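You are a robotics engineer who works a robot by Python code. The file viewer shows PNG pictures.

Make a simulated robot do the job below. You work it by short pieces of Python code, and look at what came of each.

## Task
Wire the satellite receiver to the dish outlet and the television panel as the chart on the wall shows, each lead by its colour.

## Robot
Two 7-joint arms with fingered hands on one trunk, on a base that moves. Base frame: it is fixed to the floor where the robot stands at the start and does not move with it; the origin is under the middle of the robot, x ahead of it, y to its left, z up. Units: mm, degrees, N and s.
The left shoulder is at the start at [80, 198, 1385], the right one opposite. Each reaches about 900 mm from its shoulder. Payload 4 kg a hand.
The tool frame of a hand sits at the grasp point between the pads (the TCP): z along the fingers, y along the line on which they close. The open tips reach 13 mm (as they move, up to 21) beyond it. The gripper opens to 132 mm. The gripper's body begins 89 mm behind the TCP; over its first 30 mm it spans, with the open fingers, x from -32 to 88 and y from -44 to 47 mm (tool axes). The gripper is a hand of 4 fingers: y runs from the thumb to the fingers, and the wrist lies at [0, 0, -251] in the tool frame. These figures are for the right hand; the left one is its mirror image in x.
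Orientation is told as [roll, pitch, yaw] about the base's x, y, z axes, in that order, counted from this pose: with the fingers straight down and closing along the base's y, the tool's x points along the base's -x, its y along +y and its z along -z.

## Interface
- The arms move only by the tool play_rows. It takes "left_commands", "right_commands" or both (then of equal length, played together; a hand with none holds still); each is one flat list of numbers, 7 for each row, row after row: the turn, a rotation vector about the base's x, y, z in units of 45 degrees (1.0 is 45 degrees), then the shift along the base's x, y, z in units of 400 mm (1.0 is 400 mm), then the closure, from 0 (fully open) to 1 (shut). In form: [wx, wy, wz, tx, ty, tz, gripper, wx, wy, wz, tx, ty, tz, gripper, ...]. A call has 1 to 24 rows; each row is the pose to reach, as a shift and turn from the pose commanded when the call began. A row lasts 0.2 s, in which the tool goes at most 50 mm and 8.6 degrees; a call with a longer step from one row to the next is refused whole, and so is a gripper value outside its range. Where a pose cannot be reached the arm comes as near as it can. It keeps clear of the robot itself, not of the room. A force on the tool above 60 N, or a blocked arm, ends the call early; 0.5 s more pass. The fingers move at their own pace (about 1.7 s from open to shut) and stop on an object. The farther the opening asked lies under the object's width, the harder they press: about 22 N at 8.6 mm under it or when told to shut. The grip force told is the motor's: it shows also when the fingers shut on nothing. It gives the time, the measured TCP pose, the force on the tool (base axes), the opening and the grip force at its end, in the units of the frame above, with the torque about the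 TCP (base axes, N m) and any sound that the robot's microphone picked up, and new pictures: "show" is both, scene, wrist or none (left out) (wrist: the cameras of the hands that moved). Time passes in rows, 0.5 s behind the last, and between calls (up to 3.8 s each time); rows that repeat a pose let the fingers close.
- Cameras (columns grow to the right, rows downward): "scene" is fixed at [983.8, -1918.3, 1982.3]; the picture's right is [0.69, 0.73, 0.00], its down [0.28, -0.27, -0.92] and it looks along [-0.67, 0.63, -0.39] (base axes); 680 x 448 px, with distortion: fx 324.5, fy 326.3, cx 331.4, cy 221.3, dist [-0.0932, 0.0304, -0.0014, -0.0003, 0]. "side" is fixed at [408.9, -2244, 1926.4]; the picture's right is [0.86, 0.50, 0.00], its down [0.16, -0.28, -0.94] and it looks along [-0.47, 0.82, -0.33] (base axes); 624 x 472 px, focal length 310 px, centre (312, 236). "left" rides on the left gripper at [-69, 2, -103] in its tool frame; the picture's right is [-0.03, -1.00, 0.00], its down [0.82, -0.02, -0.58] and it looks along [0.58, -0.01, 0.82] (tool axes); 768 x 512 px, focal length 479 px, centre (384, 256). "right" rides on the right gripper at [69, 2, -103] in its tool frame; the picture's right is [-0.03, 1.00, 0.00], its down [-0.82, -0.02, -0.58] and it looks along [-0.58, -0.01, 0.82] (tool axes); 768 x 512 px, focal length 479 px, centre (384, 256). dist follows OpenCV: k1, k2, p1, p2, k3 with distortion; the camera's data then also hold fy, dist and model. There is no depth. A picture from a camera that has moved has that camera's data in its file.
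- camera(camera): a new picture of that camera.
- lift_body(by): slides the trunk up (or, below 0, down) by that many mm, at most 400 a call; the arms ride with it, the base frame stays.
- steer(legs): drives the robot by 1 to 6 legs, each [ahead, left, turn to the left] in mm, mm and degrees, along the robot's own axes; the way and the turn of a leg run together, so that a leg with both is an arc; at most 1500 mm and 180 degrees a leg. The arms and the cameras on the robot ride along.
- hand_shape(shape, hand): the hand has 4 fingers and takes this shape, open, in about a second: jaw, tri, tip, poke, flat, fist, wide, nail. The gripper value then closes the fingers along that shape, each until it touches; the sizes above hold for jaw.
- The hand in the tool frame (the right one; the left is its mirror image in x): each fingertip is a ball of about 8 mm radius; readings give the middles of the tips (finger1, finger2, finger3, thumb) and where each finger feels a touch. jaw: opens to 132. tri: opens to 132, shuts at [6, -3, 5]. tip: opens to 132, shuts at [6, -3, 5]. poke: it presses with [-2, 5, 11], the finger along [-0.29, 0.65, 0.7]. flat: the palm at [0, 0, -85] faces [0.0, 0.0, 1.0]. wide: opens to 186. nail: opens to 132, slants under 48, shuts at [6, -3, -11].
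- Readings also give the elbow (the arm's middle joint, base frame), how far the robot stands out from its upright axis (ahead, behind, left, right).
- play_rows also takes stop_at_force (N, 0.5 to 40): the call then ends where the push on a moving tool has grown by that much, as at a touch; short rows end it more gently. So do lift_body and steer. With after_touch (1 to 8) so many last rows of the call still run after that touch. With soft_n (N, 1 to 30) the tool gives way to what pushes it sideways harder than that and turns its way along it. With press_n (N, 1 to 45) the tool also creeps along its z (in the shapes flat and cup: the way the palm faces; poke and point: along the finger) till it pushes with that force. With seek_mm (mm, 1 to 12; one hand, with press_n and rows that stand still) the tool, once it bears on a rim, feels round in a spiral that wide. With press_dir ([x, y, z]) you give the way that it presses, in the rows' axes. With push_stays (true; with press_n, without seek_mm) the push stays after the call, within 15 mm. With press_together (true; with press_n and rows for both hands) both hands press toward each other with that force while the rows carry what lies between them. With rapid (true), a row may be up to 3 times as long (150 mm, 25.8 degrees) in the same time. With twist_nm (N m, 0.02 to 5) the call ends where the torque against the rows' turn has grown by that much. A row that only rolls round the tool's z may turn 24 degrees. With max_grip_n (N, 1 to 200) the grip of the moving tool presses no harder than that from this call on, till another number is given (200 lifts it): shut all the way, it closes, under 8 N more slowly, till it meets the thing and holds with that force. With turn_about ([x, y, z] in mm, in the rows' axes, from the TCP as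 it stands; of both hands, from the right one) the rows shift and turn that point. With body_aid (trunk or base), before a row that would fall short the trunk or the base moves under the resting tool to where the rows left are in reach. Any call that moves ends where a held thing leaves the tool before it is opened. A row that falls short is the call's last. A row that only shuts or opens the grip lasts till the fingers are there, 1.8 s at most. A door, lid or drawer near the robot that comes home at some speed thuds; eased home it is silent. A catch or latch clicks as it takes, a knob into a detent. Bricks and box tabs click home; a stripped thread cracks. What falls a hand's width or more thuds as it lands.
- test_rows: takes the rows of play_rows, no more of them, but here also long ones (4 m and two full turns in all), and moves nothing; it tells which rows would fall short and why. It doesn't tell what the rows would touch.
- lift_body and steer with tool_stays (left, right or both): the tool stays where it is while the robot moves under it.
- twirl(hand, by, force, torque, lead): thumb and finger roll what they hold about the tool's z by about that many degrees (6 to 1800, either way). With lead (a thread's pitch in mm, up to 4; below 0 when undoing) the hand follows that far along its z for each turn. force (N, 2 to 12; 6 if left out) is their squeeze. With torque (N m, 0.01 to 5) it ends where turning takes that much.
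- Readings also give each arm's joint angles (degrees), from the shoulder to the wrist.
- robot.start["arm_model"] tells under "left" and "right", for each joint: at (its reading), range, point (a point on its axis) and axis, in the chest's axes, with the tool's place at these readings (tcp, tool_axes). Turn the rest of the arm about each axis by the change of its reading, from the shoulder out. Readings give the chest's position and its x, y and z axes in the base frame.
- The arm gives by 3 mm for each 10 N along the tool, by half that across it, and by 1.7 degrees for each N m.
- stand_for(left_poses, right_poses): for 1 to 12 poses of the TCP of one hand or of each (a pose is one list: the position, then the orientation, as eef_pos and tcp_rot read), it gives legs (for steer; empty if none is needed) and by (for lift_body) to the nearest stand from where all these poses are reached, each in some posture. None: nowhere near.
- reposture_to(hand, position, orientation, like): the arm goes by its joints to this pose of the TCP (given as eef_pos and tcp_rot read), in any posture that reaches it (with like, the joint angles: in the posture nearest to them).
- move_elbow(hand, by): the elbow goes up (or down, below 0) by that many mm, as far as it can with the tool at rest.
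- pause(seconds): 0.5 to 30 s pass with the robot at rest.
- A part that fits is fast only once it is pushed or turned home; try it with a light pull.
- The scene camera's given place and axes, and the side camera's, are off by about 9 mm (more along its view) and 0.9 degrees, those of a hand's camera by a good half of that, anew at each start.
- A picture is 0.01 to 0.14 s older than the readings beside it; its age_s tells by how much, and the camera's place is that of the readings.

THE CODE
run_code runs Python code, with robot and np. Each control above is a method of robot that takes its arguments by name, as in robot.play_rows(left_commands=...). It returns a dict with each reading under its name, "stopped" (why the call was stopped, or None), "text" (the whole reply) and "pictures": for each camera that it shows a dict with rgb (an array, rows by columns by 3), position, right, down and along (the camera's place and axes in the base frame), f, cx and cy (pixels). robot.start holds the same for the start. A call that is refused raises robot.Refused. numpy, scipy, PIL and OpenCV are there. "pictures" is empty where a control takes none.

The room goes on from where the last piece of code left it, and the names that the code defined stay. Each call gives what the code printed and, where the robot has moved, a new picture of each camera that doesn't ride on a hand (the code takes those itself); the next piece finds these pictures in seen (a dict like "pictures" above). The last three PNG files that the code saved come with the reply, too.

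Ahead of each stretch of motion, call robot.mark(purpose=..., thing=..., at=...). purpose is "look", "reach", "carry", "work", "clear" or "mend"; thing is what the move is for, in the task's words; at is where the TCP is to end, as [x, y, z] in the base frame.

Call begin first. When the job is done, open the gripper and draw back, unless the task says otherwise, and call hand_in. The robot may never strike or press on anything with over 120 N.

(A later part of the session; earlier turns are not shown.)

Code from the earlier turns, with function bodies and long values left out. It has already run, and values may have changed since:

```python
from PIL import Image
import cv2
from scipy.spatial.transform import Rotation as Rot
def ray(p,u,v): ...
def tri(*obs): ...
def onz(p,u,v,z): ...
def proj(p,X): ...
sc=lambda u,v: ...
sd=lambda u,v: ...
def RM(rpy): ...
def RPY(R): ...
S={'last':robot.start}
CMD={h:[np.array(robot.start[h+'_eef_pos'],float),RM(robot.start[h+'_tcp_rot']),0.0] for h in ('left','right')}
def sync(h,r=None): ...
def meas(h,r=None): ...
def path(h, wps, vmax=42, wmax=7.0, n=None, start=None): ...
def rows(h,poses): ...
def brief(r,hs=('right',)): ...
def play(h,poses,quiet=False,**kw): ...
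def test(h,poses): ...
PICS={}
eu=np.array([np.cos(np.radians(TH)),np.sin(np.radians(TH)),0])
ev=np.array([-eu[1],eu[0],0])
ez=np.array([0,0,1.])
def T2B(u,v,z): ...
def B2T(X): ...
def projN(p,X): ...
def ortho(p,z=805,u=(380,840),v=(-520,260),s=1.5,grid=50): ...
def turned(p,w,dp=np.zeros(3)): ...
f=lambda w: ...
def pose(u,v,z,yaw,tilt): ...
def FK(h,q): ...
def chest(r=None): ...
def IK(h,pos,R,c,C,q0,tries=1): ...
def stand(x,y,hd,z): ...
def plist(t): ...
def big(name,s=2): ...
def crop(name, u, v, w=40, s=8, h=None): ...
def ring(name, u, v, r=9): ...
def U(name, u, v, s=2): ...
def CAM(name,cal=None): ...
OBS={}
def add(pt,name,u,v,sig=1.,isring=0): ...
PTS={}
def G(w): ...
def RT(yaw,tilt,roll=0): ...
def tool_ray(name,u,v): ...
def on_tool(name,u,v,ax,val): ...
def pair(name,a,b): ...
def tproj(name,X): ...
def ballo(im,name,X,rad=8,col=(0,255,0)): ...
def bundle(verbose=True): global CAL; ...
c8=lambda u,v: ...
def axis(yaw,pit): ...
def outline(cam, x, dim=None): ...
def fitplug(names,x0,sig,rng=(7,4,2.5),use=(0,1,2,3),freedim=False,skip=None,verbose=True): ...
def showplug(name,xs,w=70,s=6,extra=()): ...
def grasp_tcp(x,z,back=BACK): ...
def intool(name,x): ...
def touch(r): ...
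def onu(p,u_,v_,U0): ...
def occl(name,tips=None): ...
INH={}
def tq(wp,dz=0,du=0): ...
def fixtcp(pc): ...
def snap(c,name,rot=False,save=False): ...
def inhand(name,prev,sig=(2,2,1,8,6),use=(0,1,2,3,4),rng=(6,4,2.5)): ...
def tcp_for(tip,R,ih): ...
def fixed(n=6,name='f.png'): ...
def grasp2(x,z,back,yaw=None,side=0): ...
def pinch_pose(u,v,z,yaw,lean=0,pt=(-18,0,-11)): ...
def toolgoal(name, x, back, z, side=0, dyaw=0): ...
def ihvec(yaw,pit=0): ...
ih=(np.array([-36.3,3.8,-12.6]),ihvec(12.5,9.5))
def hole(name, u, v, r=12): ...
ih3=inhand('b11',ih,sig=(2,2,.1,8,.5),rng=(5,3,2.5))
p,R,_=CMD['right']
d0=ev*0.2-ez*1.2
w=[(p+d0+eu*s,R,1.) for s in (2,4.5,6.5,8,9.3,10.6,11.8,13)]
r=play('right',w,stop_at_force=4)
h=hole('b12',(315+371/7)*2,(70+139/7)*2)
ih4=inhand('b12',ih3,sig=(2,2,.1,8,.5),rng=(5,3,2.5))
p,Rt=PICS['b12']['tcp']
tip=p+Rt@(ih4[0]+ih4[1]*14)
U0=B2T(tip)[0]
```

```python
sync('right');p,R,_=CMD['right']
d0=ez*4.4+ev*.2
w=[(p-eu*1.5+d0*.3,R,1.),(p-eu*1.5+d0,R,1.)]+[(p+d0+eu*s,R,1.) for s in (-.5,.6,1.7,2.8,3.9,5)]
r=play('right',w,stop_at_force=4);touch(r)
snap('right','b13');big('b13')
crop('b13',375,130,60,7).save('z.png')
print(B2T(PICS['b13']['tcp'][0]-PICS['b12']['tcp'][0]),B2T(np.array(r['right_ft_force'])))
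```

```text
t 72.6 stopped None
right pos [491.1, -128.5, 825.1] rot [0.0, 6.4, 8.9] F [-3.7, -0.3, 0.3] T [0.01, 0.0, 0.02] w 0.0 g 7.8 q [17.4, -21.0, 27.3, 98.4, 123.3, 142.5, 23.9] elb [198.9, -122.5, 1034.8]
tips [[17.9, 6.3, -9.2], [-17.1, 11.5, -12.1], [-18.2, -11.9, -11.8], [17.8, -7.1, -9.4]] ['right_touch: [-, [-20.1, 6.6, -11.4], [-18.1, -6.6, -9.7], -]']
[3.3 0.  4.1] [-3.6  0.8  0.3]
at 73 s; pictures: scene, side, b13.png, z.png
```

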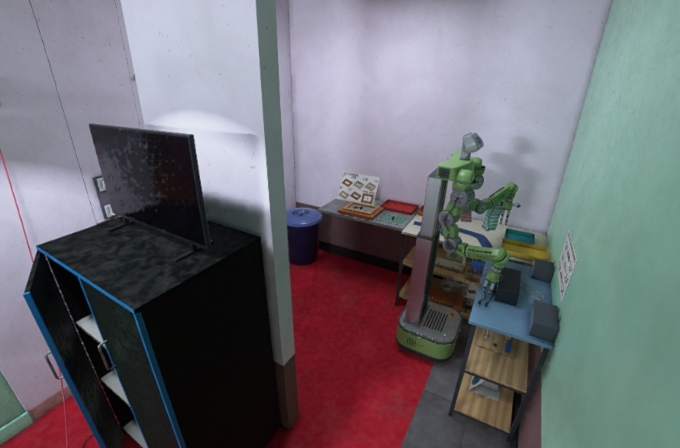

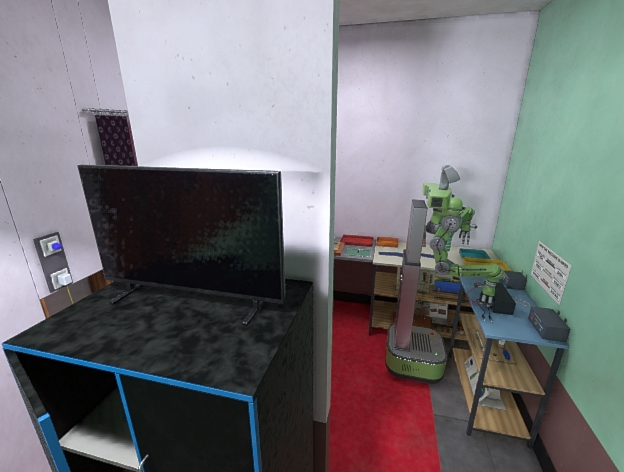

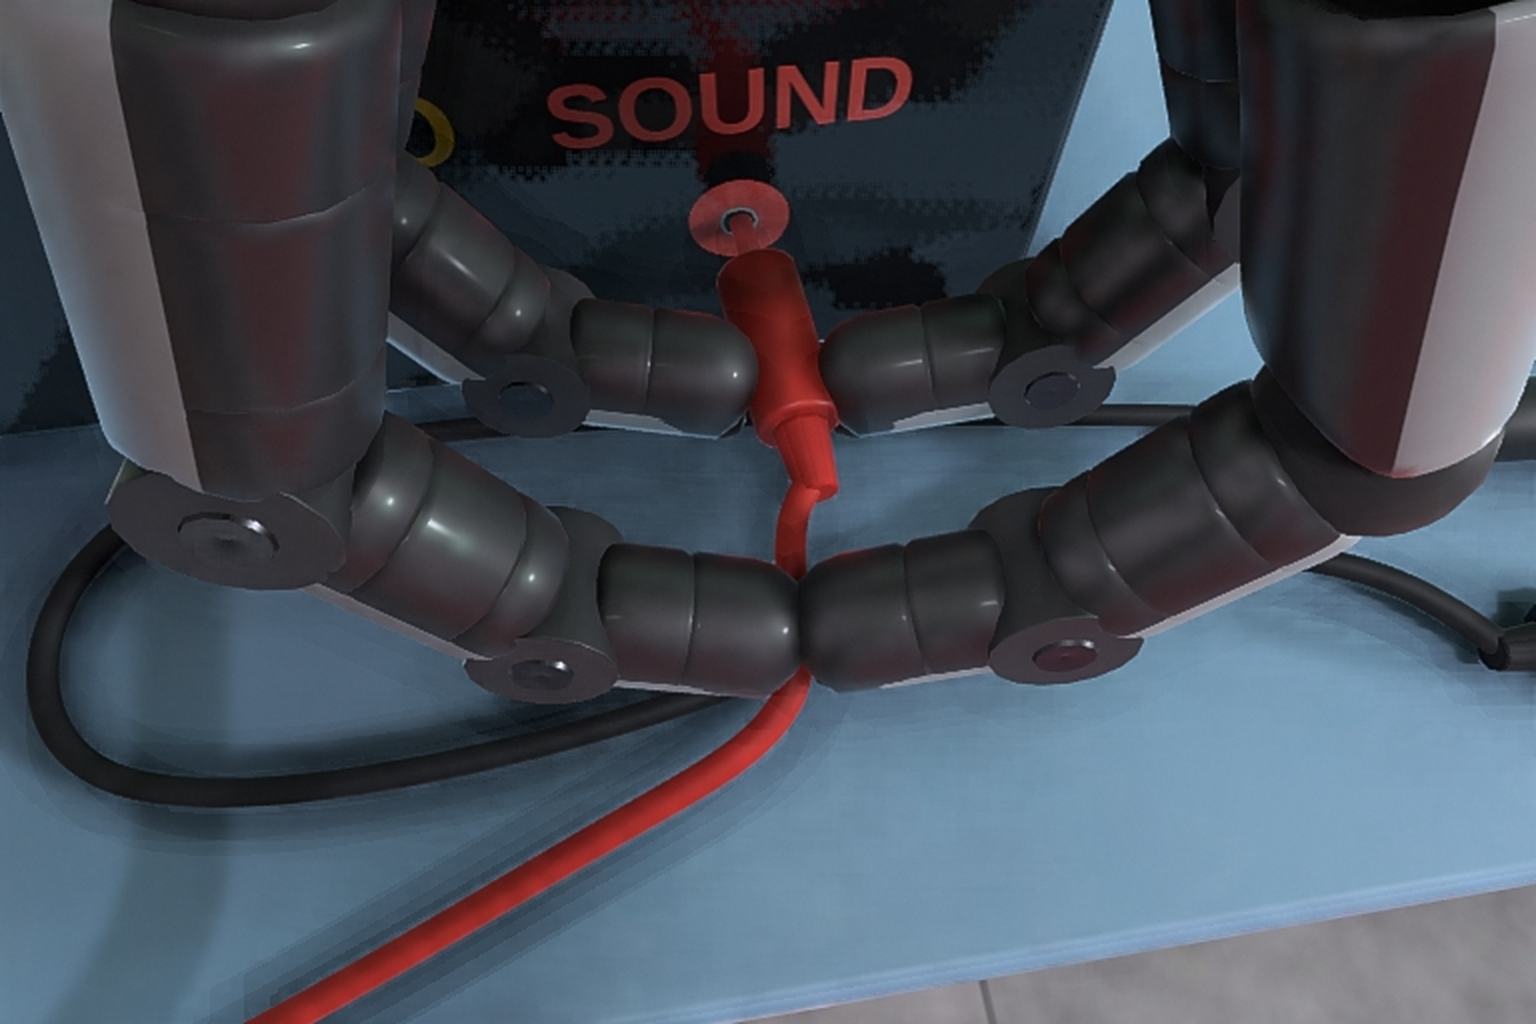

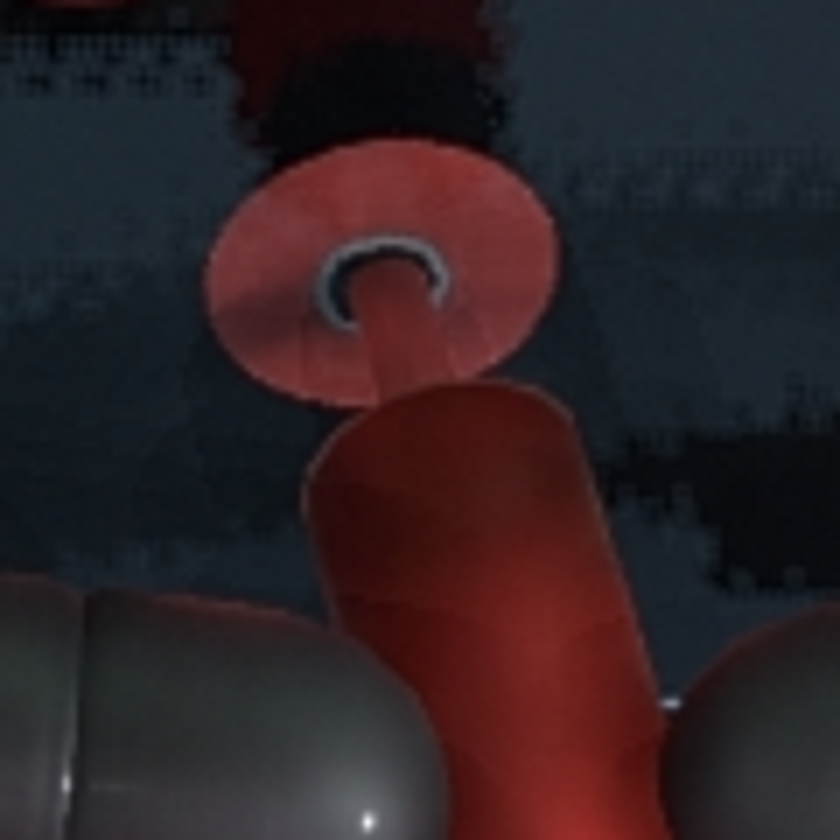

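```python
PIN=np.array([-18,-.4,-9.6])
def square(p,R,dlat,yaw1,lean1,steps,g=1.):
    pc=p+R@PIN;R1=RT(yaw1,-lean1);rv=Rot.from_matrix(R1@R.T).as_rotvec();out=[]
    for f,fl,s in steps:
        Rk=Rot.from_rotvec(rv*f).as_matrix()@R;out.append((pc+dlat*fl+eu*s-Rk@PIN,Rk,g))
    return out
p,R,_=CMD['right']
w=square(p,R,ev*2.3+ez*1.8,-1.5,1.5,[(.1,.5,1),(.25,1,2.2),(.45,1,3.2),(.65,1,4.2),(.85,1,5.2),(1,1,6.2)])
r=play('right',w,stop_at_force=9);touch(r)
snap('right','b14');big('b14')
crop('b14',375,140,60,7).save('z.png')
print(B2T(PICS['b14']['tcp'][0]+PICS['b14']['tcp'][1]@PIN),B2T(PICS['b13']['tcp'][0]+PICS['b13']['tcp'][1]@PIN),B2T(np.array(r['right_ft_force'])))
```

```text
t 74.3 stopped None
right pos [498.0, -126.6, 826.1] rot [0.1, 1.3, 14.7] F [-5.9, -2.4, 0.0] T [0.01, -0.04, -0.05] w 0.0 g 7.9 q [17.6, -22.4, 24.8, 102.9, 130.2, 134.3, 24.0] elb [186.6, -118.9, 1035.1]
tips [[17.9, 6.3, -9.2], [-17.1, 11.5, -12.1], [-17.9, -11.7, -10.9], [17.8, -7.1, -9.4]] ['right_touch: [-, [-18.4, 5.0, -9.8], [-18.0, -7.3, -10.3], -]']
[ 460.6 -261.9  833.8] [ 454.7 -265.2  830.8] [-6.3 -0.6  0. ]
at 74 s; pictures: scene, side, b14.png, z.png
```

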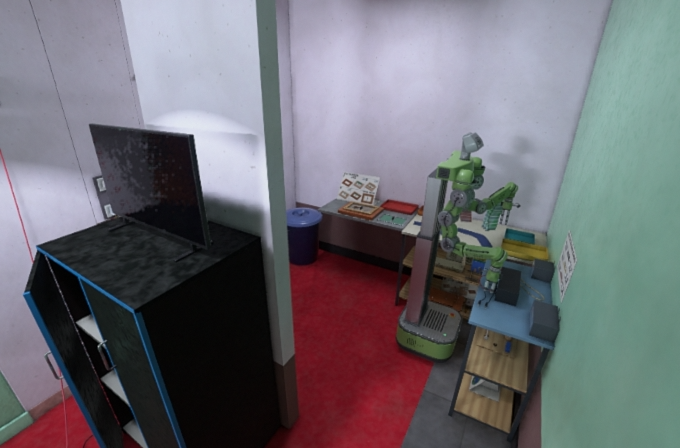

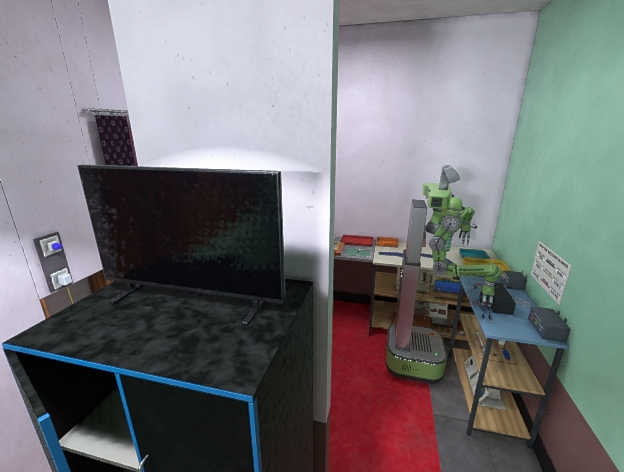

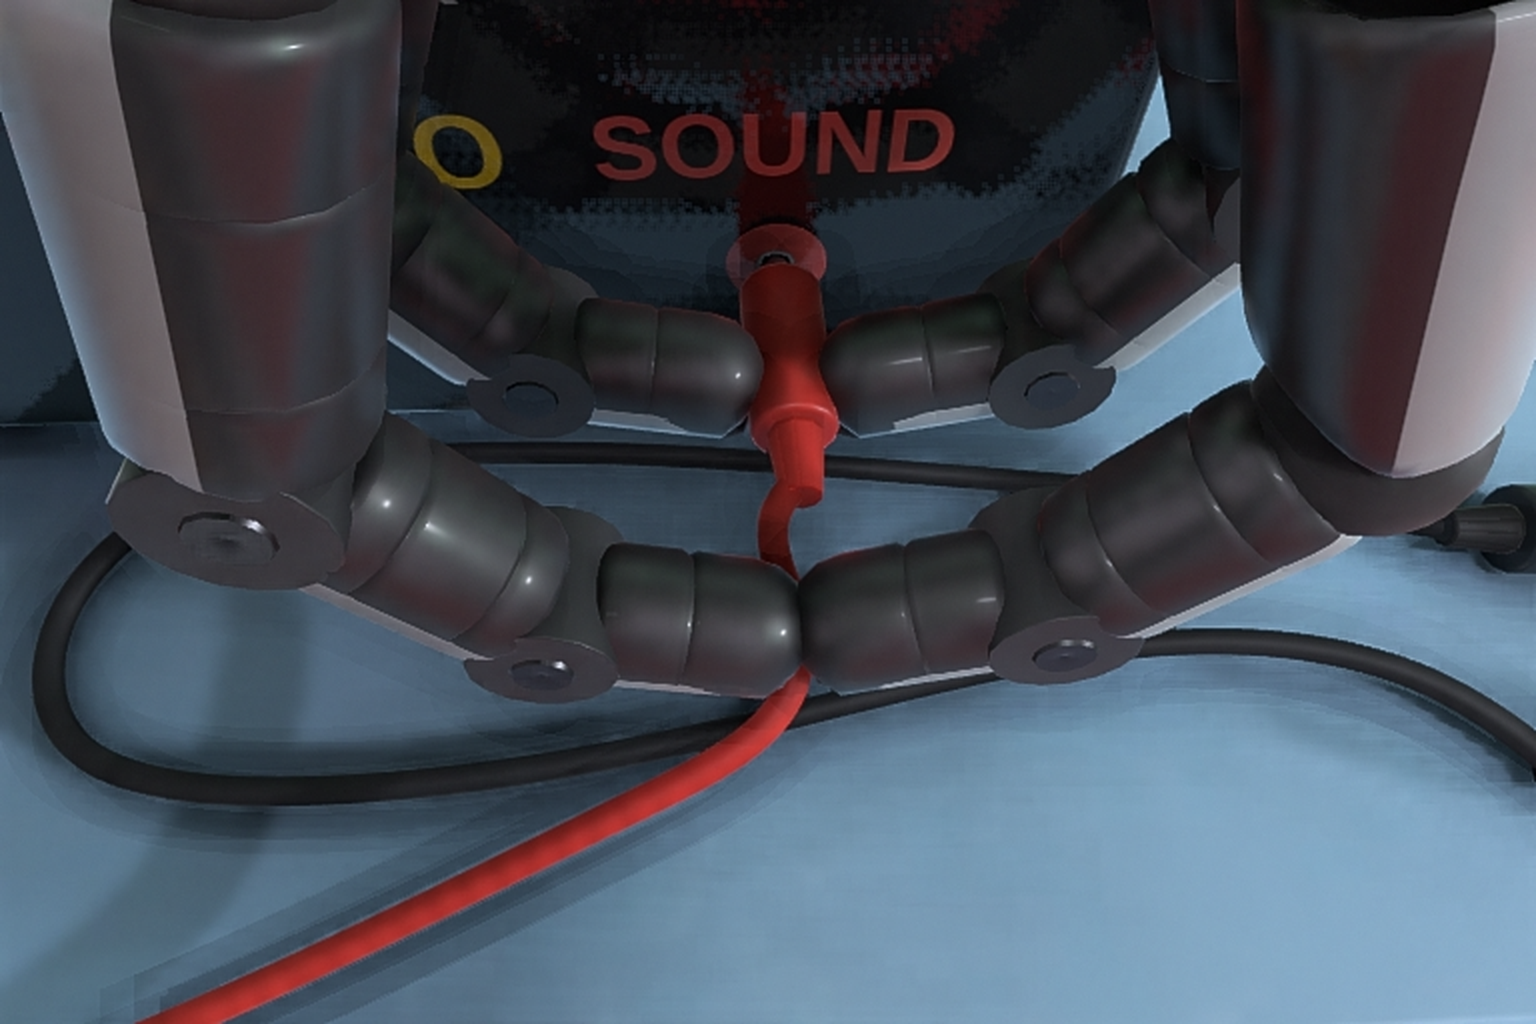

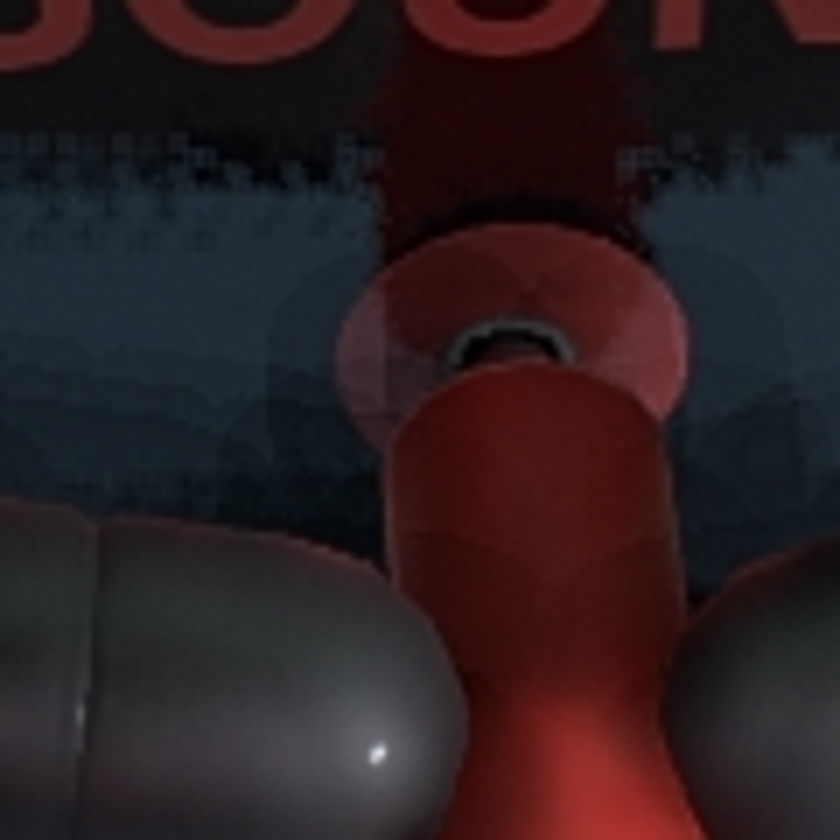

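```python
p,R,_=CMD['right']
w=[(p+eu*s,R,1.) for s in (.8,2,3.2,4.4,5.4,6.4,7.4,8.4,9.4)]
r=play('right',w,stop_at_force=11,max_grip_n=14);touch(r);print(r['text'][-330:])
snap('right','b15');big('b15')
crop('b15',385,160,60,7).save('z.png')
print(B2T(PICS['b15']['tcp'][0]+PICS['b15']['tcp'][1]@PIN),B2T(np.array(r['right_ft_force'])))
```

```text
t 76.6 stopped None
right pos [505.7, -124.4, 824.3] rot [0.1, 1.2, 14.7] F [-8.6, -5.2, 1.7] T [0.04, -0.12, -0.1] w 0.0 g 13.7 q [17.2, -20.8, 24.6, 101.5, 130.2, 134.2, 24.5] elb [192.1, -120.3, 1032.7]
tips [[17.8, 4.6, -9.6], [-18.1, 9.9, -12.1], [-18.3, -11.8, -12.3], [17.8, -7.1, -9.4]] ['right_touch: [-, [-19.1, 4.8, -9.7], [-18.2, -6.9, -10.5], -]']
 1032.7]
right joints allow a turn about the tool's z of: [150.0, -200.0]
trunk travel left (down, up): [-765.0, 75.0]
robot x, y, heading: [75.3, 41.4, 16.2]
stands out: [449.0, 274.0, 569.0, 349.0]
chest position: [92.3, 51.3, 1356.4]
chest axes: [[0.9604, 0.2782, -0.0141], [-0.2783, 0.9605, -0.0002], [0.0135, 0.0041, 0.9999]]
[ 468.9 -263.   832.2] [-9.7 -2.6  1.7]
at 77 s; pictures: scene, side, b15.png, z.png
```

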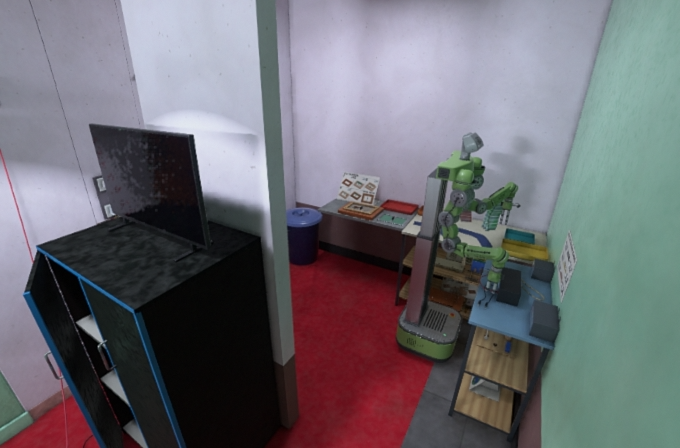

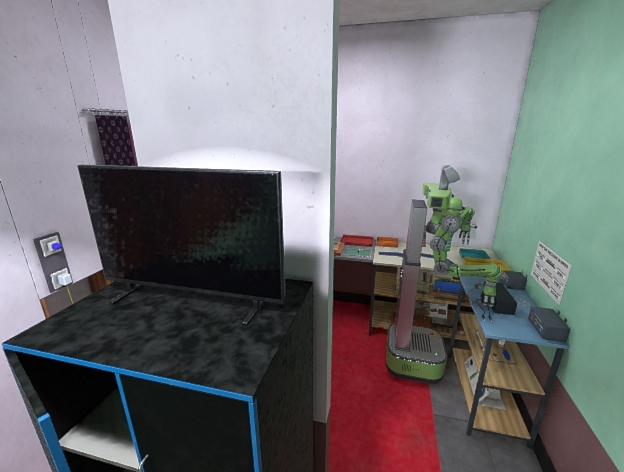

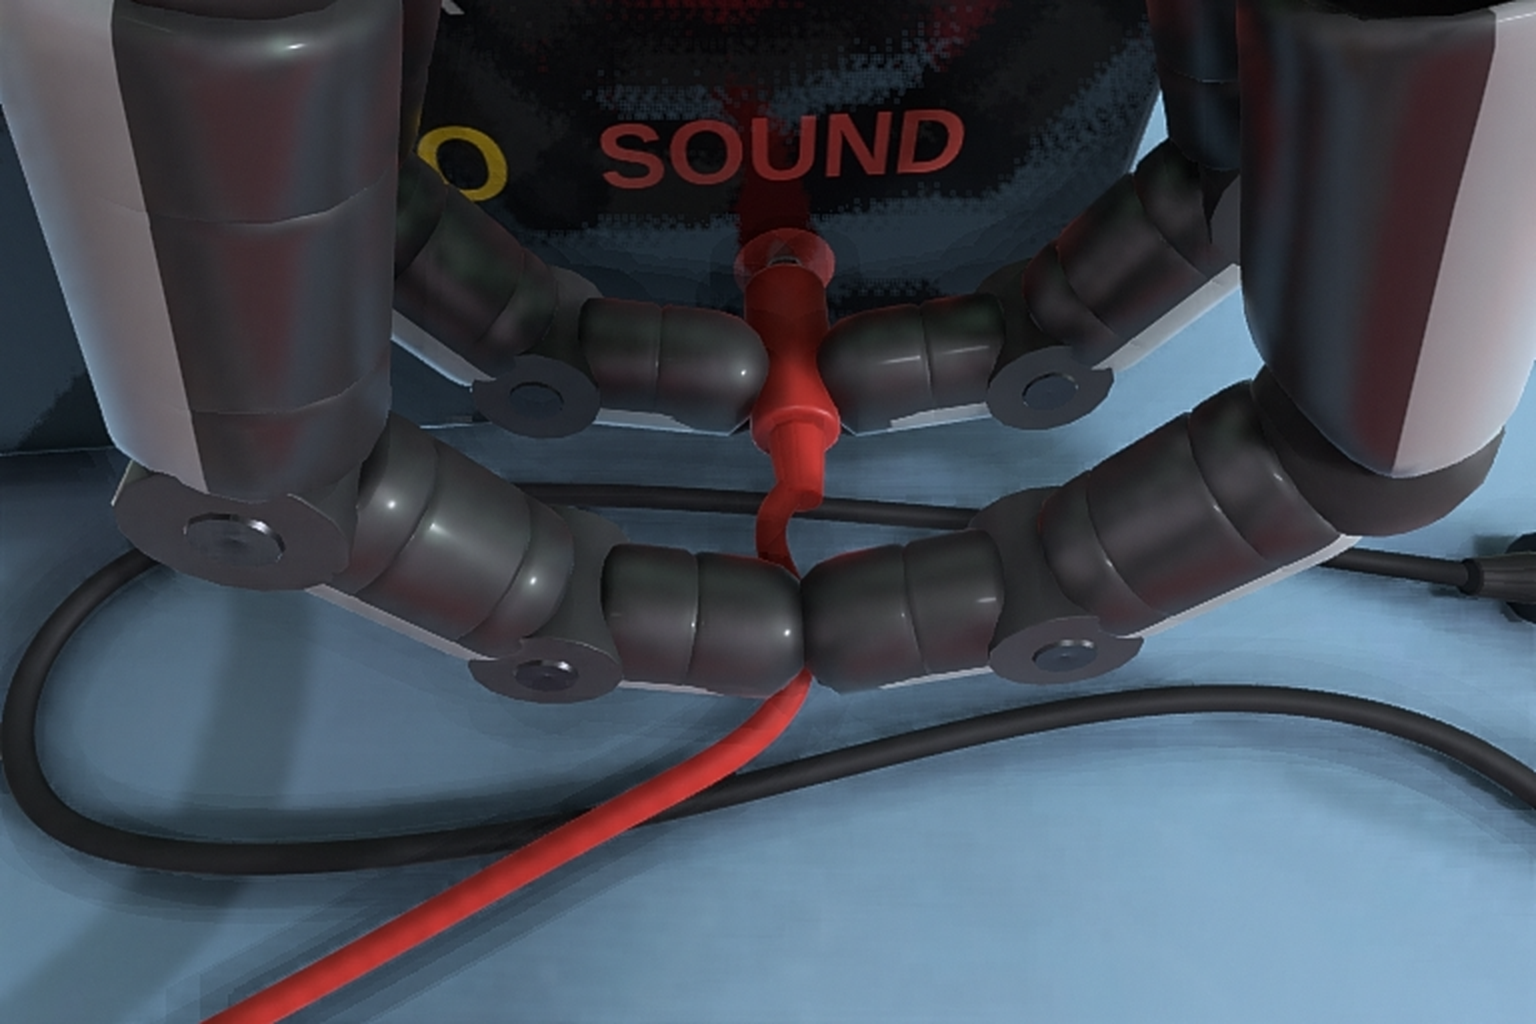

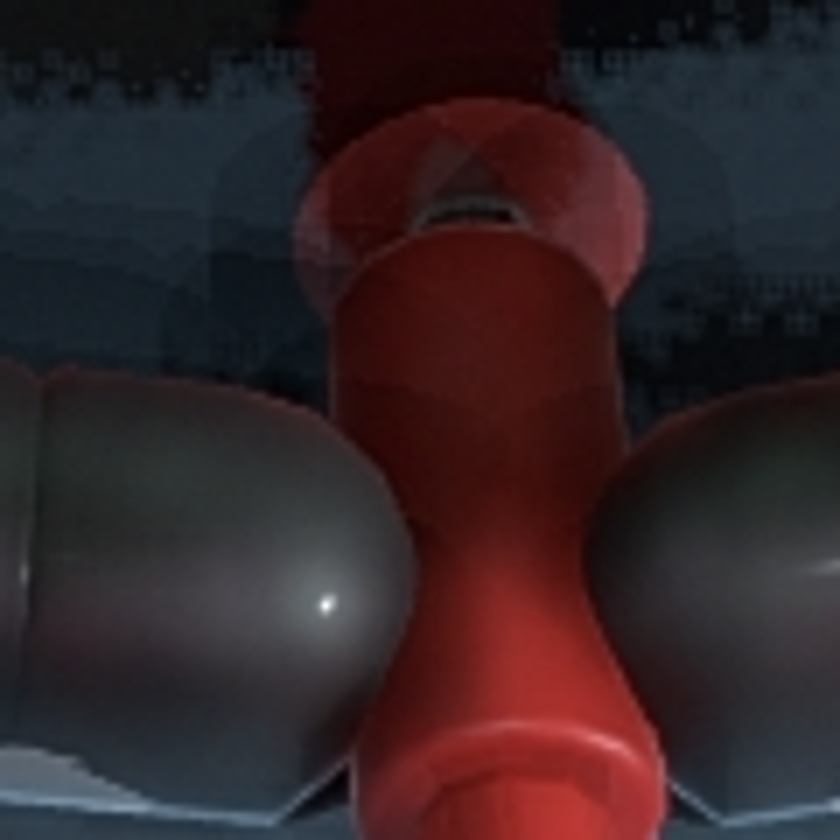

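```python
sync('left');print(B2T(CMD['left'][0]),S['last']['left_joint angles'])
for yaw,roll in ((0,0),(-20,0),(20,0),(-90,0)):
    wp=[(T2B(520,200,990),RT(yaw/2,0),0),(T2B(562,-120,950),RT(yaw,0),0),(T2B(565,-160,915),RT(yaw,0),0),(T2B(565,-160,893),RT(yaw,0),0)]
    w=path('left',wp,vmax=45);print(yaw,len(w));test('left',w)
```

```text
[ 441.4  506.2 1009.2] [48.2, -22.3, 83.1, 57.9, 105.6, 164.7, 147.1]
0 18
left hand would fall short: row 5, 6, 7, 8, 9, 10, 11, 12, 13, 14, 15, 16, 17, 18 (row 5: joint 6, 7 at its end (1 is at the shoulder); short by 25.0 mm and 1.0 degrees; another posture of the arm reaches the last pose; with body_aid the robot looks for a place from which the rows are in reach)
left fingertips at the last pose, as now bent (base frame): [[582.0, 81.0, 888.0], [547.0, 71.0, 888.0], [589.0, -72.0, 888.0], [623.0, -61.0, 888.0]]
-20 18
left hand would fall short: row 6, 7, 8, 9, 10, 11, 12, 13, 14, 15, 16, 17, 18 (row 6: joint 6, 7 at its end (1 is at the shoulder); short by 33.0 mm and 1.0 degrees; another posture of the arm reaches the last pose; with body_aid the robot looks for a place from which the rows are in reach)
left fingertips at the last pose, as now bent (base frame): [[608.0, 77.0, 888.0], [572.0, 80.0, 888.0], [562.0, -68.0, 888.0], [598.0, -70.0, 888.0]]
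20 18
left hand would fall short: row 4, 5, 6, 7, 8, 9, 10, 11, 12, 13, 14, 15, 16, 17, 18 (row 4: joint 6, 7 at its end (1 is at the shoulder); short by 7.0 mm and 0.0 degrees; another posture of the arm reaches the last pose; with body_aid the robot looks for a place from which the rows are in reach)
left fingertips at the last pose, as now bent (base frame): [[556.0, 75.0, 888.0], [527.0, 53.0, 888.0], [614.0, -66.0, 888.0], [643.0, -44.0, 888.0]]
-90 18
left hand would fall short: row 6, 7, 8, 9, 10, 11, 12, 13, 14, 15, 16, 17, 18 (row 6: the arm would meet the robot's body; short by 8.0 mm and 1.0 degrees; another posture of the arm reaches the last pose; with body_aid the robot looks for a place from which the rows are in reach)
left fingertips at the last pose, as now bent (base frame): [[661.0, 8.0, 888.0], [651.0, 43.0, 888.0], [509.0, 1.0, 888.0], [519.0, -34.0, 888.0]]
at 77 s; pictures: scene, side
```

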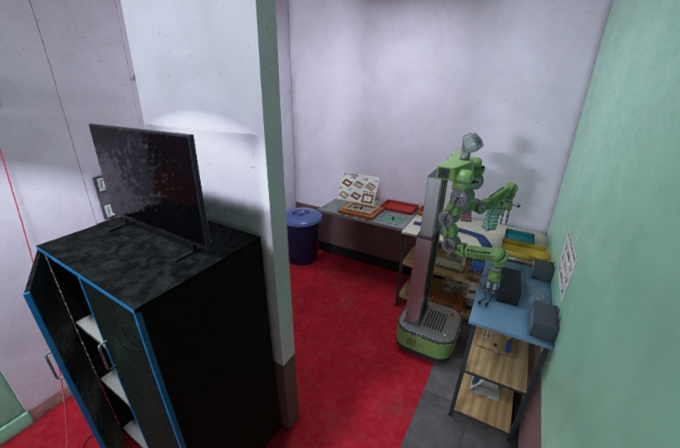

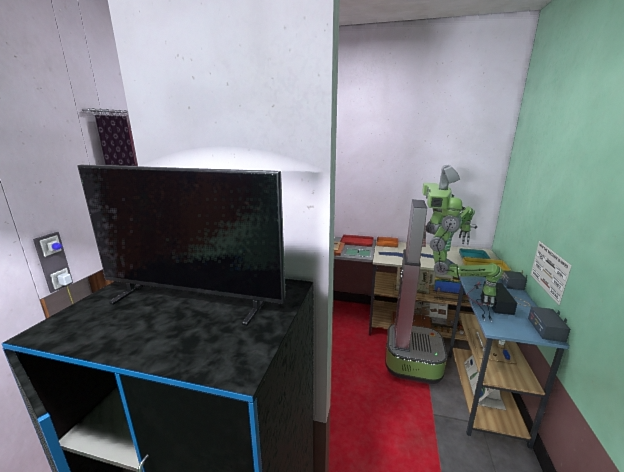

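```python
def tl(wp):
    r=robot.test_rows(left_commands=rows('left',wp));return r['text'].split('\n')[0][:200]
for yaw in (-75,-90,-120):
  for vv in (-160,-130):
    wp=[(T2B(540,380,970),RT(yaw*.25,0),.1),(T2B(580,200,950),RT(yaw*.6,0),.3),(T2B(565,-20,940),RT(yaw*.9,0),.5),(T2B(555,vv+20,925),RT(yaw,0),.55),(T2B(555,vv,912),RT(yaw,0),.55),(T2B(555,vv,893),RT(yaw,0),.55)]
    w=path('left',wp,vmax=45);print(yaw,vv,len(w),tl(w))
c,C=chest()
for yaw in (-75,-90,-120):
    q,e=IK('left',T2B(555,-150,899),RT(yaw,0),c,C,np.array([-40,20,25,65,130,135,130.]),3);print(yaw,q,e,[B2T(c+C@x) for x in FK('left',q)[2][3:]])
print([B2T(c+C@x) for x in FK('right',S['last']['right_joint angles'])[2][1:]])
```

```text
-75 -160 19 left hand would fall short: row 17, 18, 19 (row 17: joint 7 at its end (1 is at the shoulder); short by 36.0 mm and 2.0 degrees; another posture of the arm reaches the last pose; with body_aid the rob
-75 -130 18 left hand would fall short: row 17, 18 (row 17: joint 7 at its end (1 is at the shoulder); short by 34.0 mm and 1.0 degrees; another posture of the arm reaches the last pose; with body_aid the robot l
-90 -160 19 left hand would fall short: row 18, 19 (row 18: joint 7 at its end (1 is at the shoulder); short by 8.0 mm and 0.0 degrees; another posture of the arm reaches the last pose; with body_aid the robot lo
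-90 -130 19 every row is in reach
-120 -160 22 every row is in reach
-120 -130 21 every row is in reach
-75 [-43.4  41.7 -12.1  82.5 114.3 154.2 169. ] 40.52640712425228 [array([ 340.9,   65.1, 1096. ]), array([ 416.3,   -6.7, 1098.5]), array([ 556.3, -139.4, 1174.8]), array([ 553. , -136.6, 1105. ])]
-90 [-43.9  41.8 -12.1  78.7 126.1 139.5 169. ] 10.420430222718853 [array([ 339.8,   63.3, 1096.5]), array([ 414.4,   -9.2, 1092.2]), array([ 556.4, -146.4, 1155.8]), array([ 555.6, -145.9, 1085.9])]
-120 [-44.3  27.8  18.3  58.4 131.7 131.2 146.6] 4.5086435878004183e-05 [array([ 337.6,   63.5, 1110.9]), array([ 411.3,   -9.2, 1099.7]), array([ 554.9, -150.1, 1150.3]), array([ 555. , -150. , 1080.3])]
[array([ 178.9, -173.8, 1351.8]), array([ 120.3, -156. , 1195.5]), array([ 163.2, -170.4, 1029.8]), array([ 262. , -201.4, 1019.7]), array([ 453.5, -261.3, 1072.1]), array([ 452.1, -261.2, 1002.1])]
at 77 s; pictures: scene, side
```

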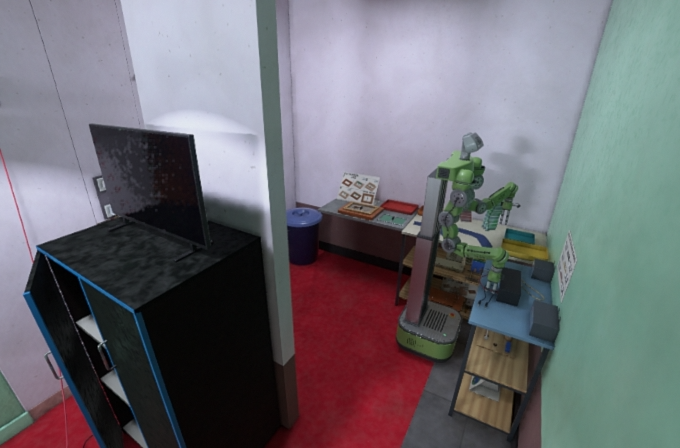

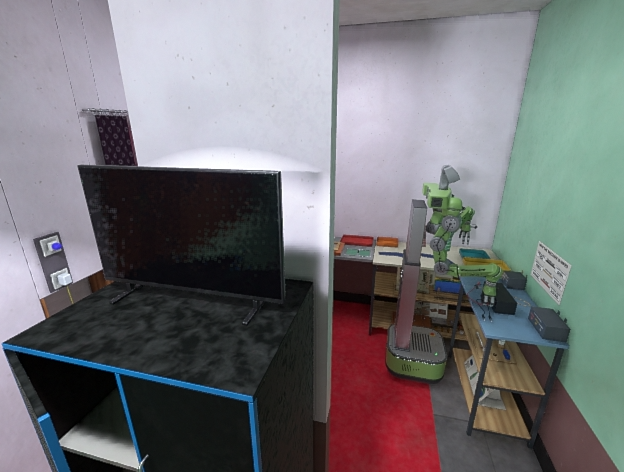

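```python
yaw=-105;vv=-150;gl=G(56)
wp=[(T2B(540,380,970),RT(yaw*.25,0),.1),(T2B(580,200,950),RT(yaw*.6,0),.3),(T2B(565,-20,938),RT(yaw*.9,0),.5),(T2B(556,vv+15,920),RT(yaw,0),gl),(T2B(556,vv,904),RT(yaw,0),gl)]
w=path('left',wp,vmax=45);t=tl(w);print(len(w),t)
if 'every row' in t:
    robot.mark(purpose='reach',thing='satellite receiver, to hold it steady',at=[float(v) for v in T2B(556,vv,899)])
    r=play('left',w)
    if not r['stopped']:
        robot.mark(purpose='work',thing='satellite receiver, held steady',at=[float(v) for v in T2B(556,vv,899)])
        p,R,g=CMD['left']
        r=play('left',[(p,R,g)]*6,press_n=25,push_stays=True);brief(r);print(r['text'][-420:]);sync('left')
    snap('left','l4',save=True)
    snap('right','b16');big('b16')
```

```text
19 every row is in reach
t 80.8 stopped None
left pos [574.0, 10.5, 905.3] rot [-0.2, 0.2, -88.7] F [-0.7, 0.2, -0.6] T [0.03, 0.01, 0.02] w 56.1 g 0.0 q [-44.7, 22.2, 31.1, 49.0, 134.0, 127.4, 164.3] elb [285.5, 153.1, 1131.3]
t 82.5 stopped None
left pos [575.3, 11.0, 905.0] rot [0.1, 0.1, -88.7] F [-5.6, 5.0, 27.3] T [0.35, 0.23, -0.02] w 54.7 g 0.0 q [-44.5, 23.4, 29.8, 48.5, 134.7, 126.2, 165.0] elb [293.4, 156.3, 1132.4]
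t 82.5 stopped None
right pos [506.6, -123.8, 825.6] rot [0.2, 1.2, 14.7] F [-3.6, -3.7, 0.1] T [0.05, -0.08, -0.08] w 0.0 g 13.6 q [17.1, -19.5, 22.7, 101.8, 130.7, 133.5, 25.1] elb [194.8, -125.7, 1031.6]
ght_joint angles: [17.1, -19.5, 22.7, 101.8, 130.7, 133.5, 25.1]
right_elbow: [194.8, -125.7, 1031.6]
left joints allow a turn about the tool's z of: [350.0, -10.0]
trunk travel left (down, up): [-765.0, 75.0]
robot x, y, heading: [75.3, 41.5, 16.2]
stands out: [544.0, 274.0, 294.0, 349.0]
chest position: [90.2, 51.1, 1361.2]
chest axes: [[0.9604, 0.2783, -0.012], [-0.2784, 0.9605, -0.0004], [0.0114, 0.0037, 0.9999]]
at 82 s; pictures: scene, side, l4.png, b16.png
```

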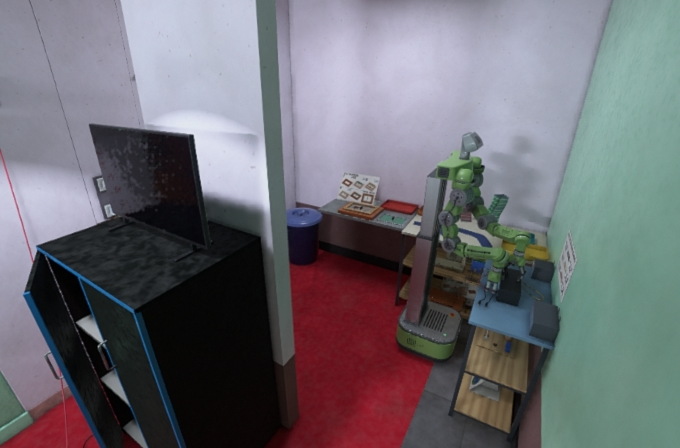

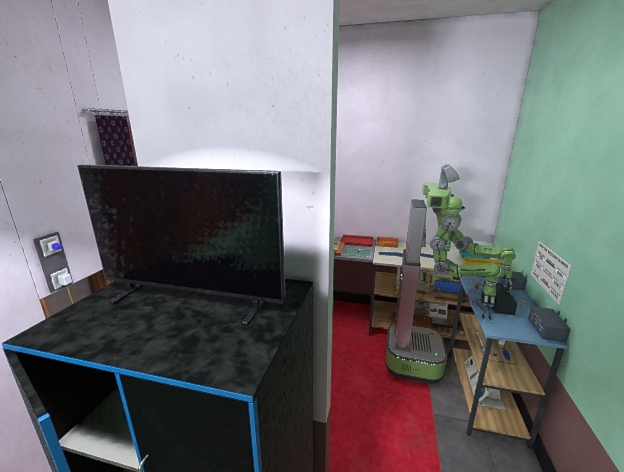

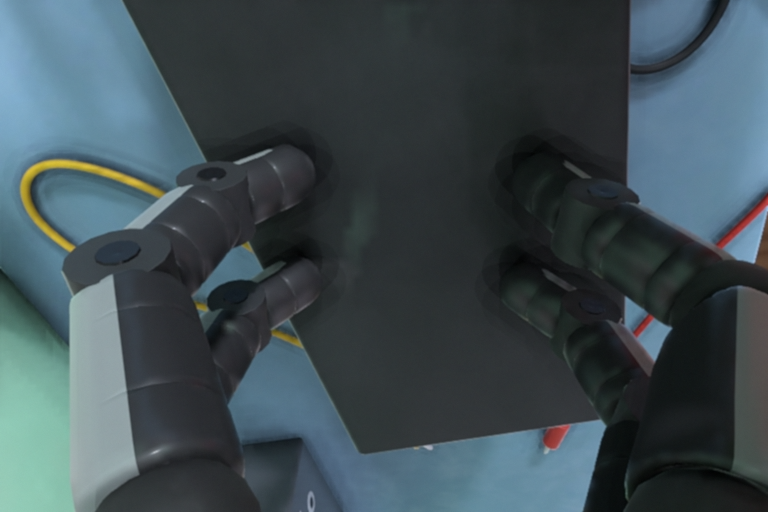

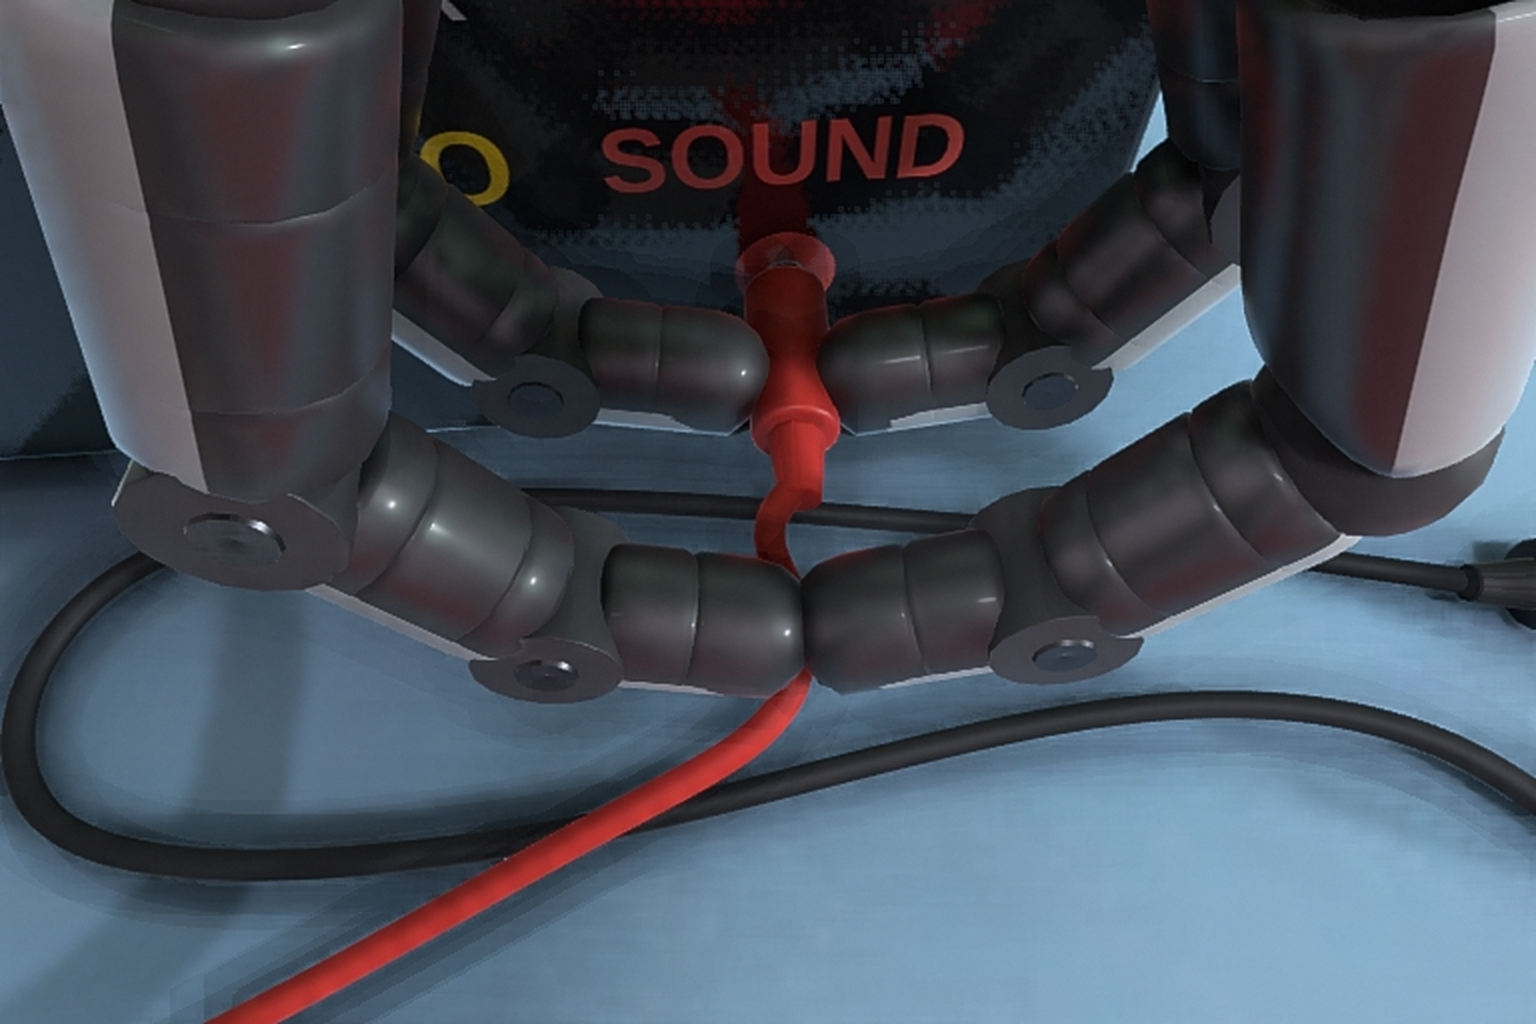

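```python
robot.mark(purpose='work',thing='red lead into the receiver SOUND socket',at=[float(v) for v in CMD['right'][0]+eu*7])
p,R,_=CMD['right']
w=square(p,R,-ev*1.7,1.5,1,[(.4,.5,.3),(.8,1,1.2),(1,1,2.4),(1,1,3.6),(1,1,4.6),(1,1,5.6),(1,1,6.6),(1,1,7.6),(1,.9,8.6),(1,.9,9.6),(1,.9,10.6)])
r=play('right',w,stop_at_force=17,max_grip_n=16);touch(r);brief(r,('left',));print(r['text'][-330:])
snap('right','b17');big('b17')
Image.fromarray(np.hstack([np.array(crop('b16',390,160,60,7)),np.array(crop('b17',390,160,60,7))])).save('z.png')
print(B2T(PICS['b17']['tcp'][0]+PICS['b17']['tcp'][1]@PIN),B2T(np.array(r['right_ft_force'])))
```

```text
t 84.9 stopped None
right pos [512.2, -124.8, 825.0] rot [0.1, 1.0, 17.3] F [-14.7, -7.1, 1.1] T [0.08, -0.19, -0.06] w 0.0 g 16.1 q [16.9, -18.3, 22.9, 100.3, 130.6, 133.4, 22.5] elb [203.5, -120.8, 1032.6]
tips [[17.8, 4.6, -9.6], [-18.1, 9.9, -12.1], [-18.5, -11.2, -11.8], [17.8, -7.1, -9.4]] ['left_still pressing with: 25', 'left_touch: [[-18.8, 36.7, 13.4], [18.4, 37.3, 13.6], [17.9, -35.8, 14.7], [-20.8, -40.4, 13.4]]', 'right_touch: [-, [-17.6, 4.7, -10.1], [-18.2, -7.2, -9.9], -]', 'heard: snap']
t 84.9 stopped None
left pos [573.6, 10.4, 904.3] rot [0.4, 0.1, -88.6] F [-8.2, 7.4, 25.5] T [0.34, 0.31, -0.03] w 56.7 g 0.1 q [-44.5, 23.3, 29.7, 48.6, 134.8, 125.9, 165.2] elb [292.3, 151.0, 1133.0]
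ht joints allow a turn about the tool's z of: [150.0, -200.0]
trunk travel left (down, up): [-765.0, 75.0]
robot x, y, heading: [75.3, 41.4, 16.1]
stands out: [544.0, 275.0, 294.0, 349.0]
chest position: [87.2, 49.4, 1360.3]
chest axes: [[0.9605, 0.2781, -0.0102], [-0.2781, 0.9605, -0.0006], [0.0096, 0.0034, 0.9999]]
heard: snap
[ 476.1 -264.1  834.7] [-16.1  -2.7   1.1]
at 85 s; pictures: scene, side, b17.png, z.png
```

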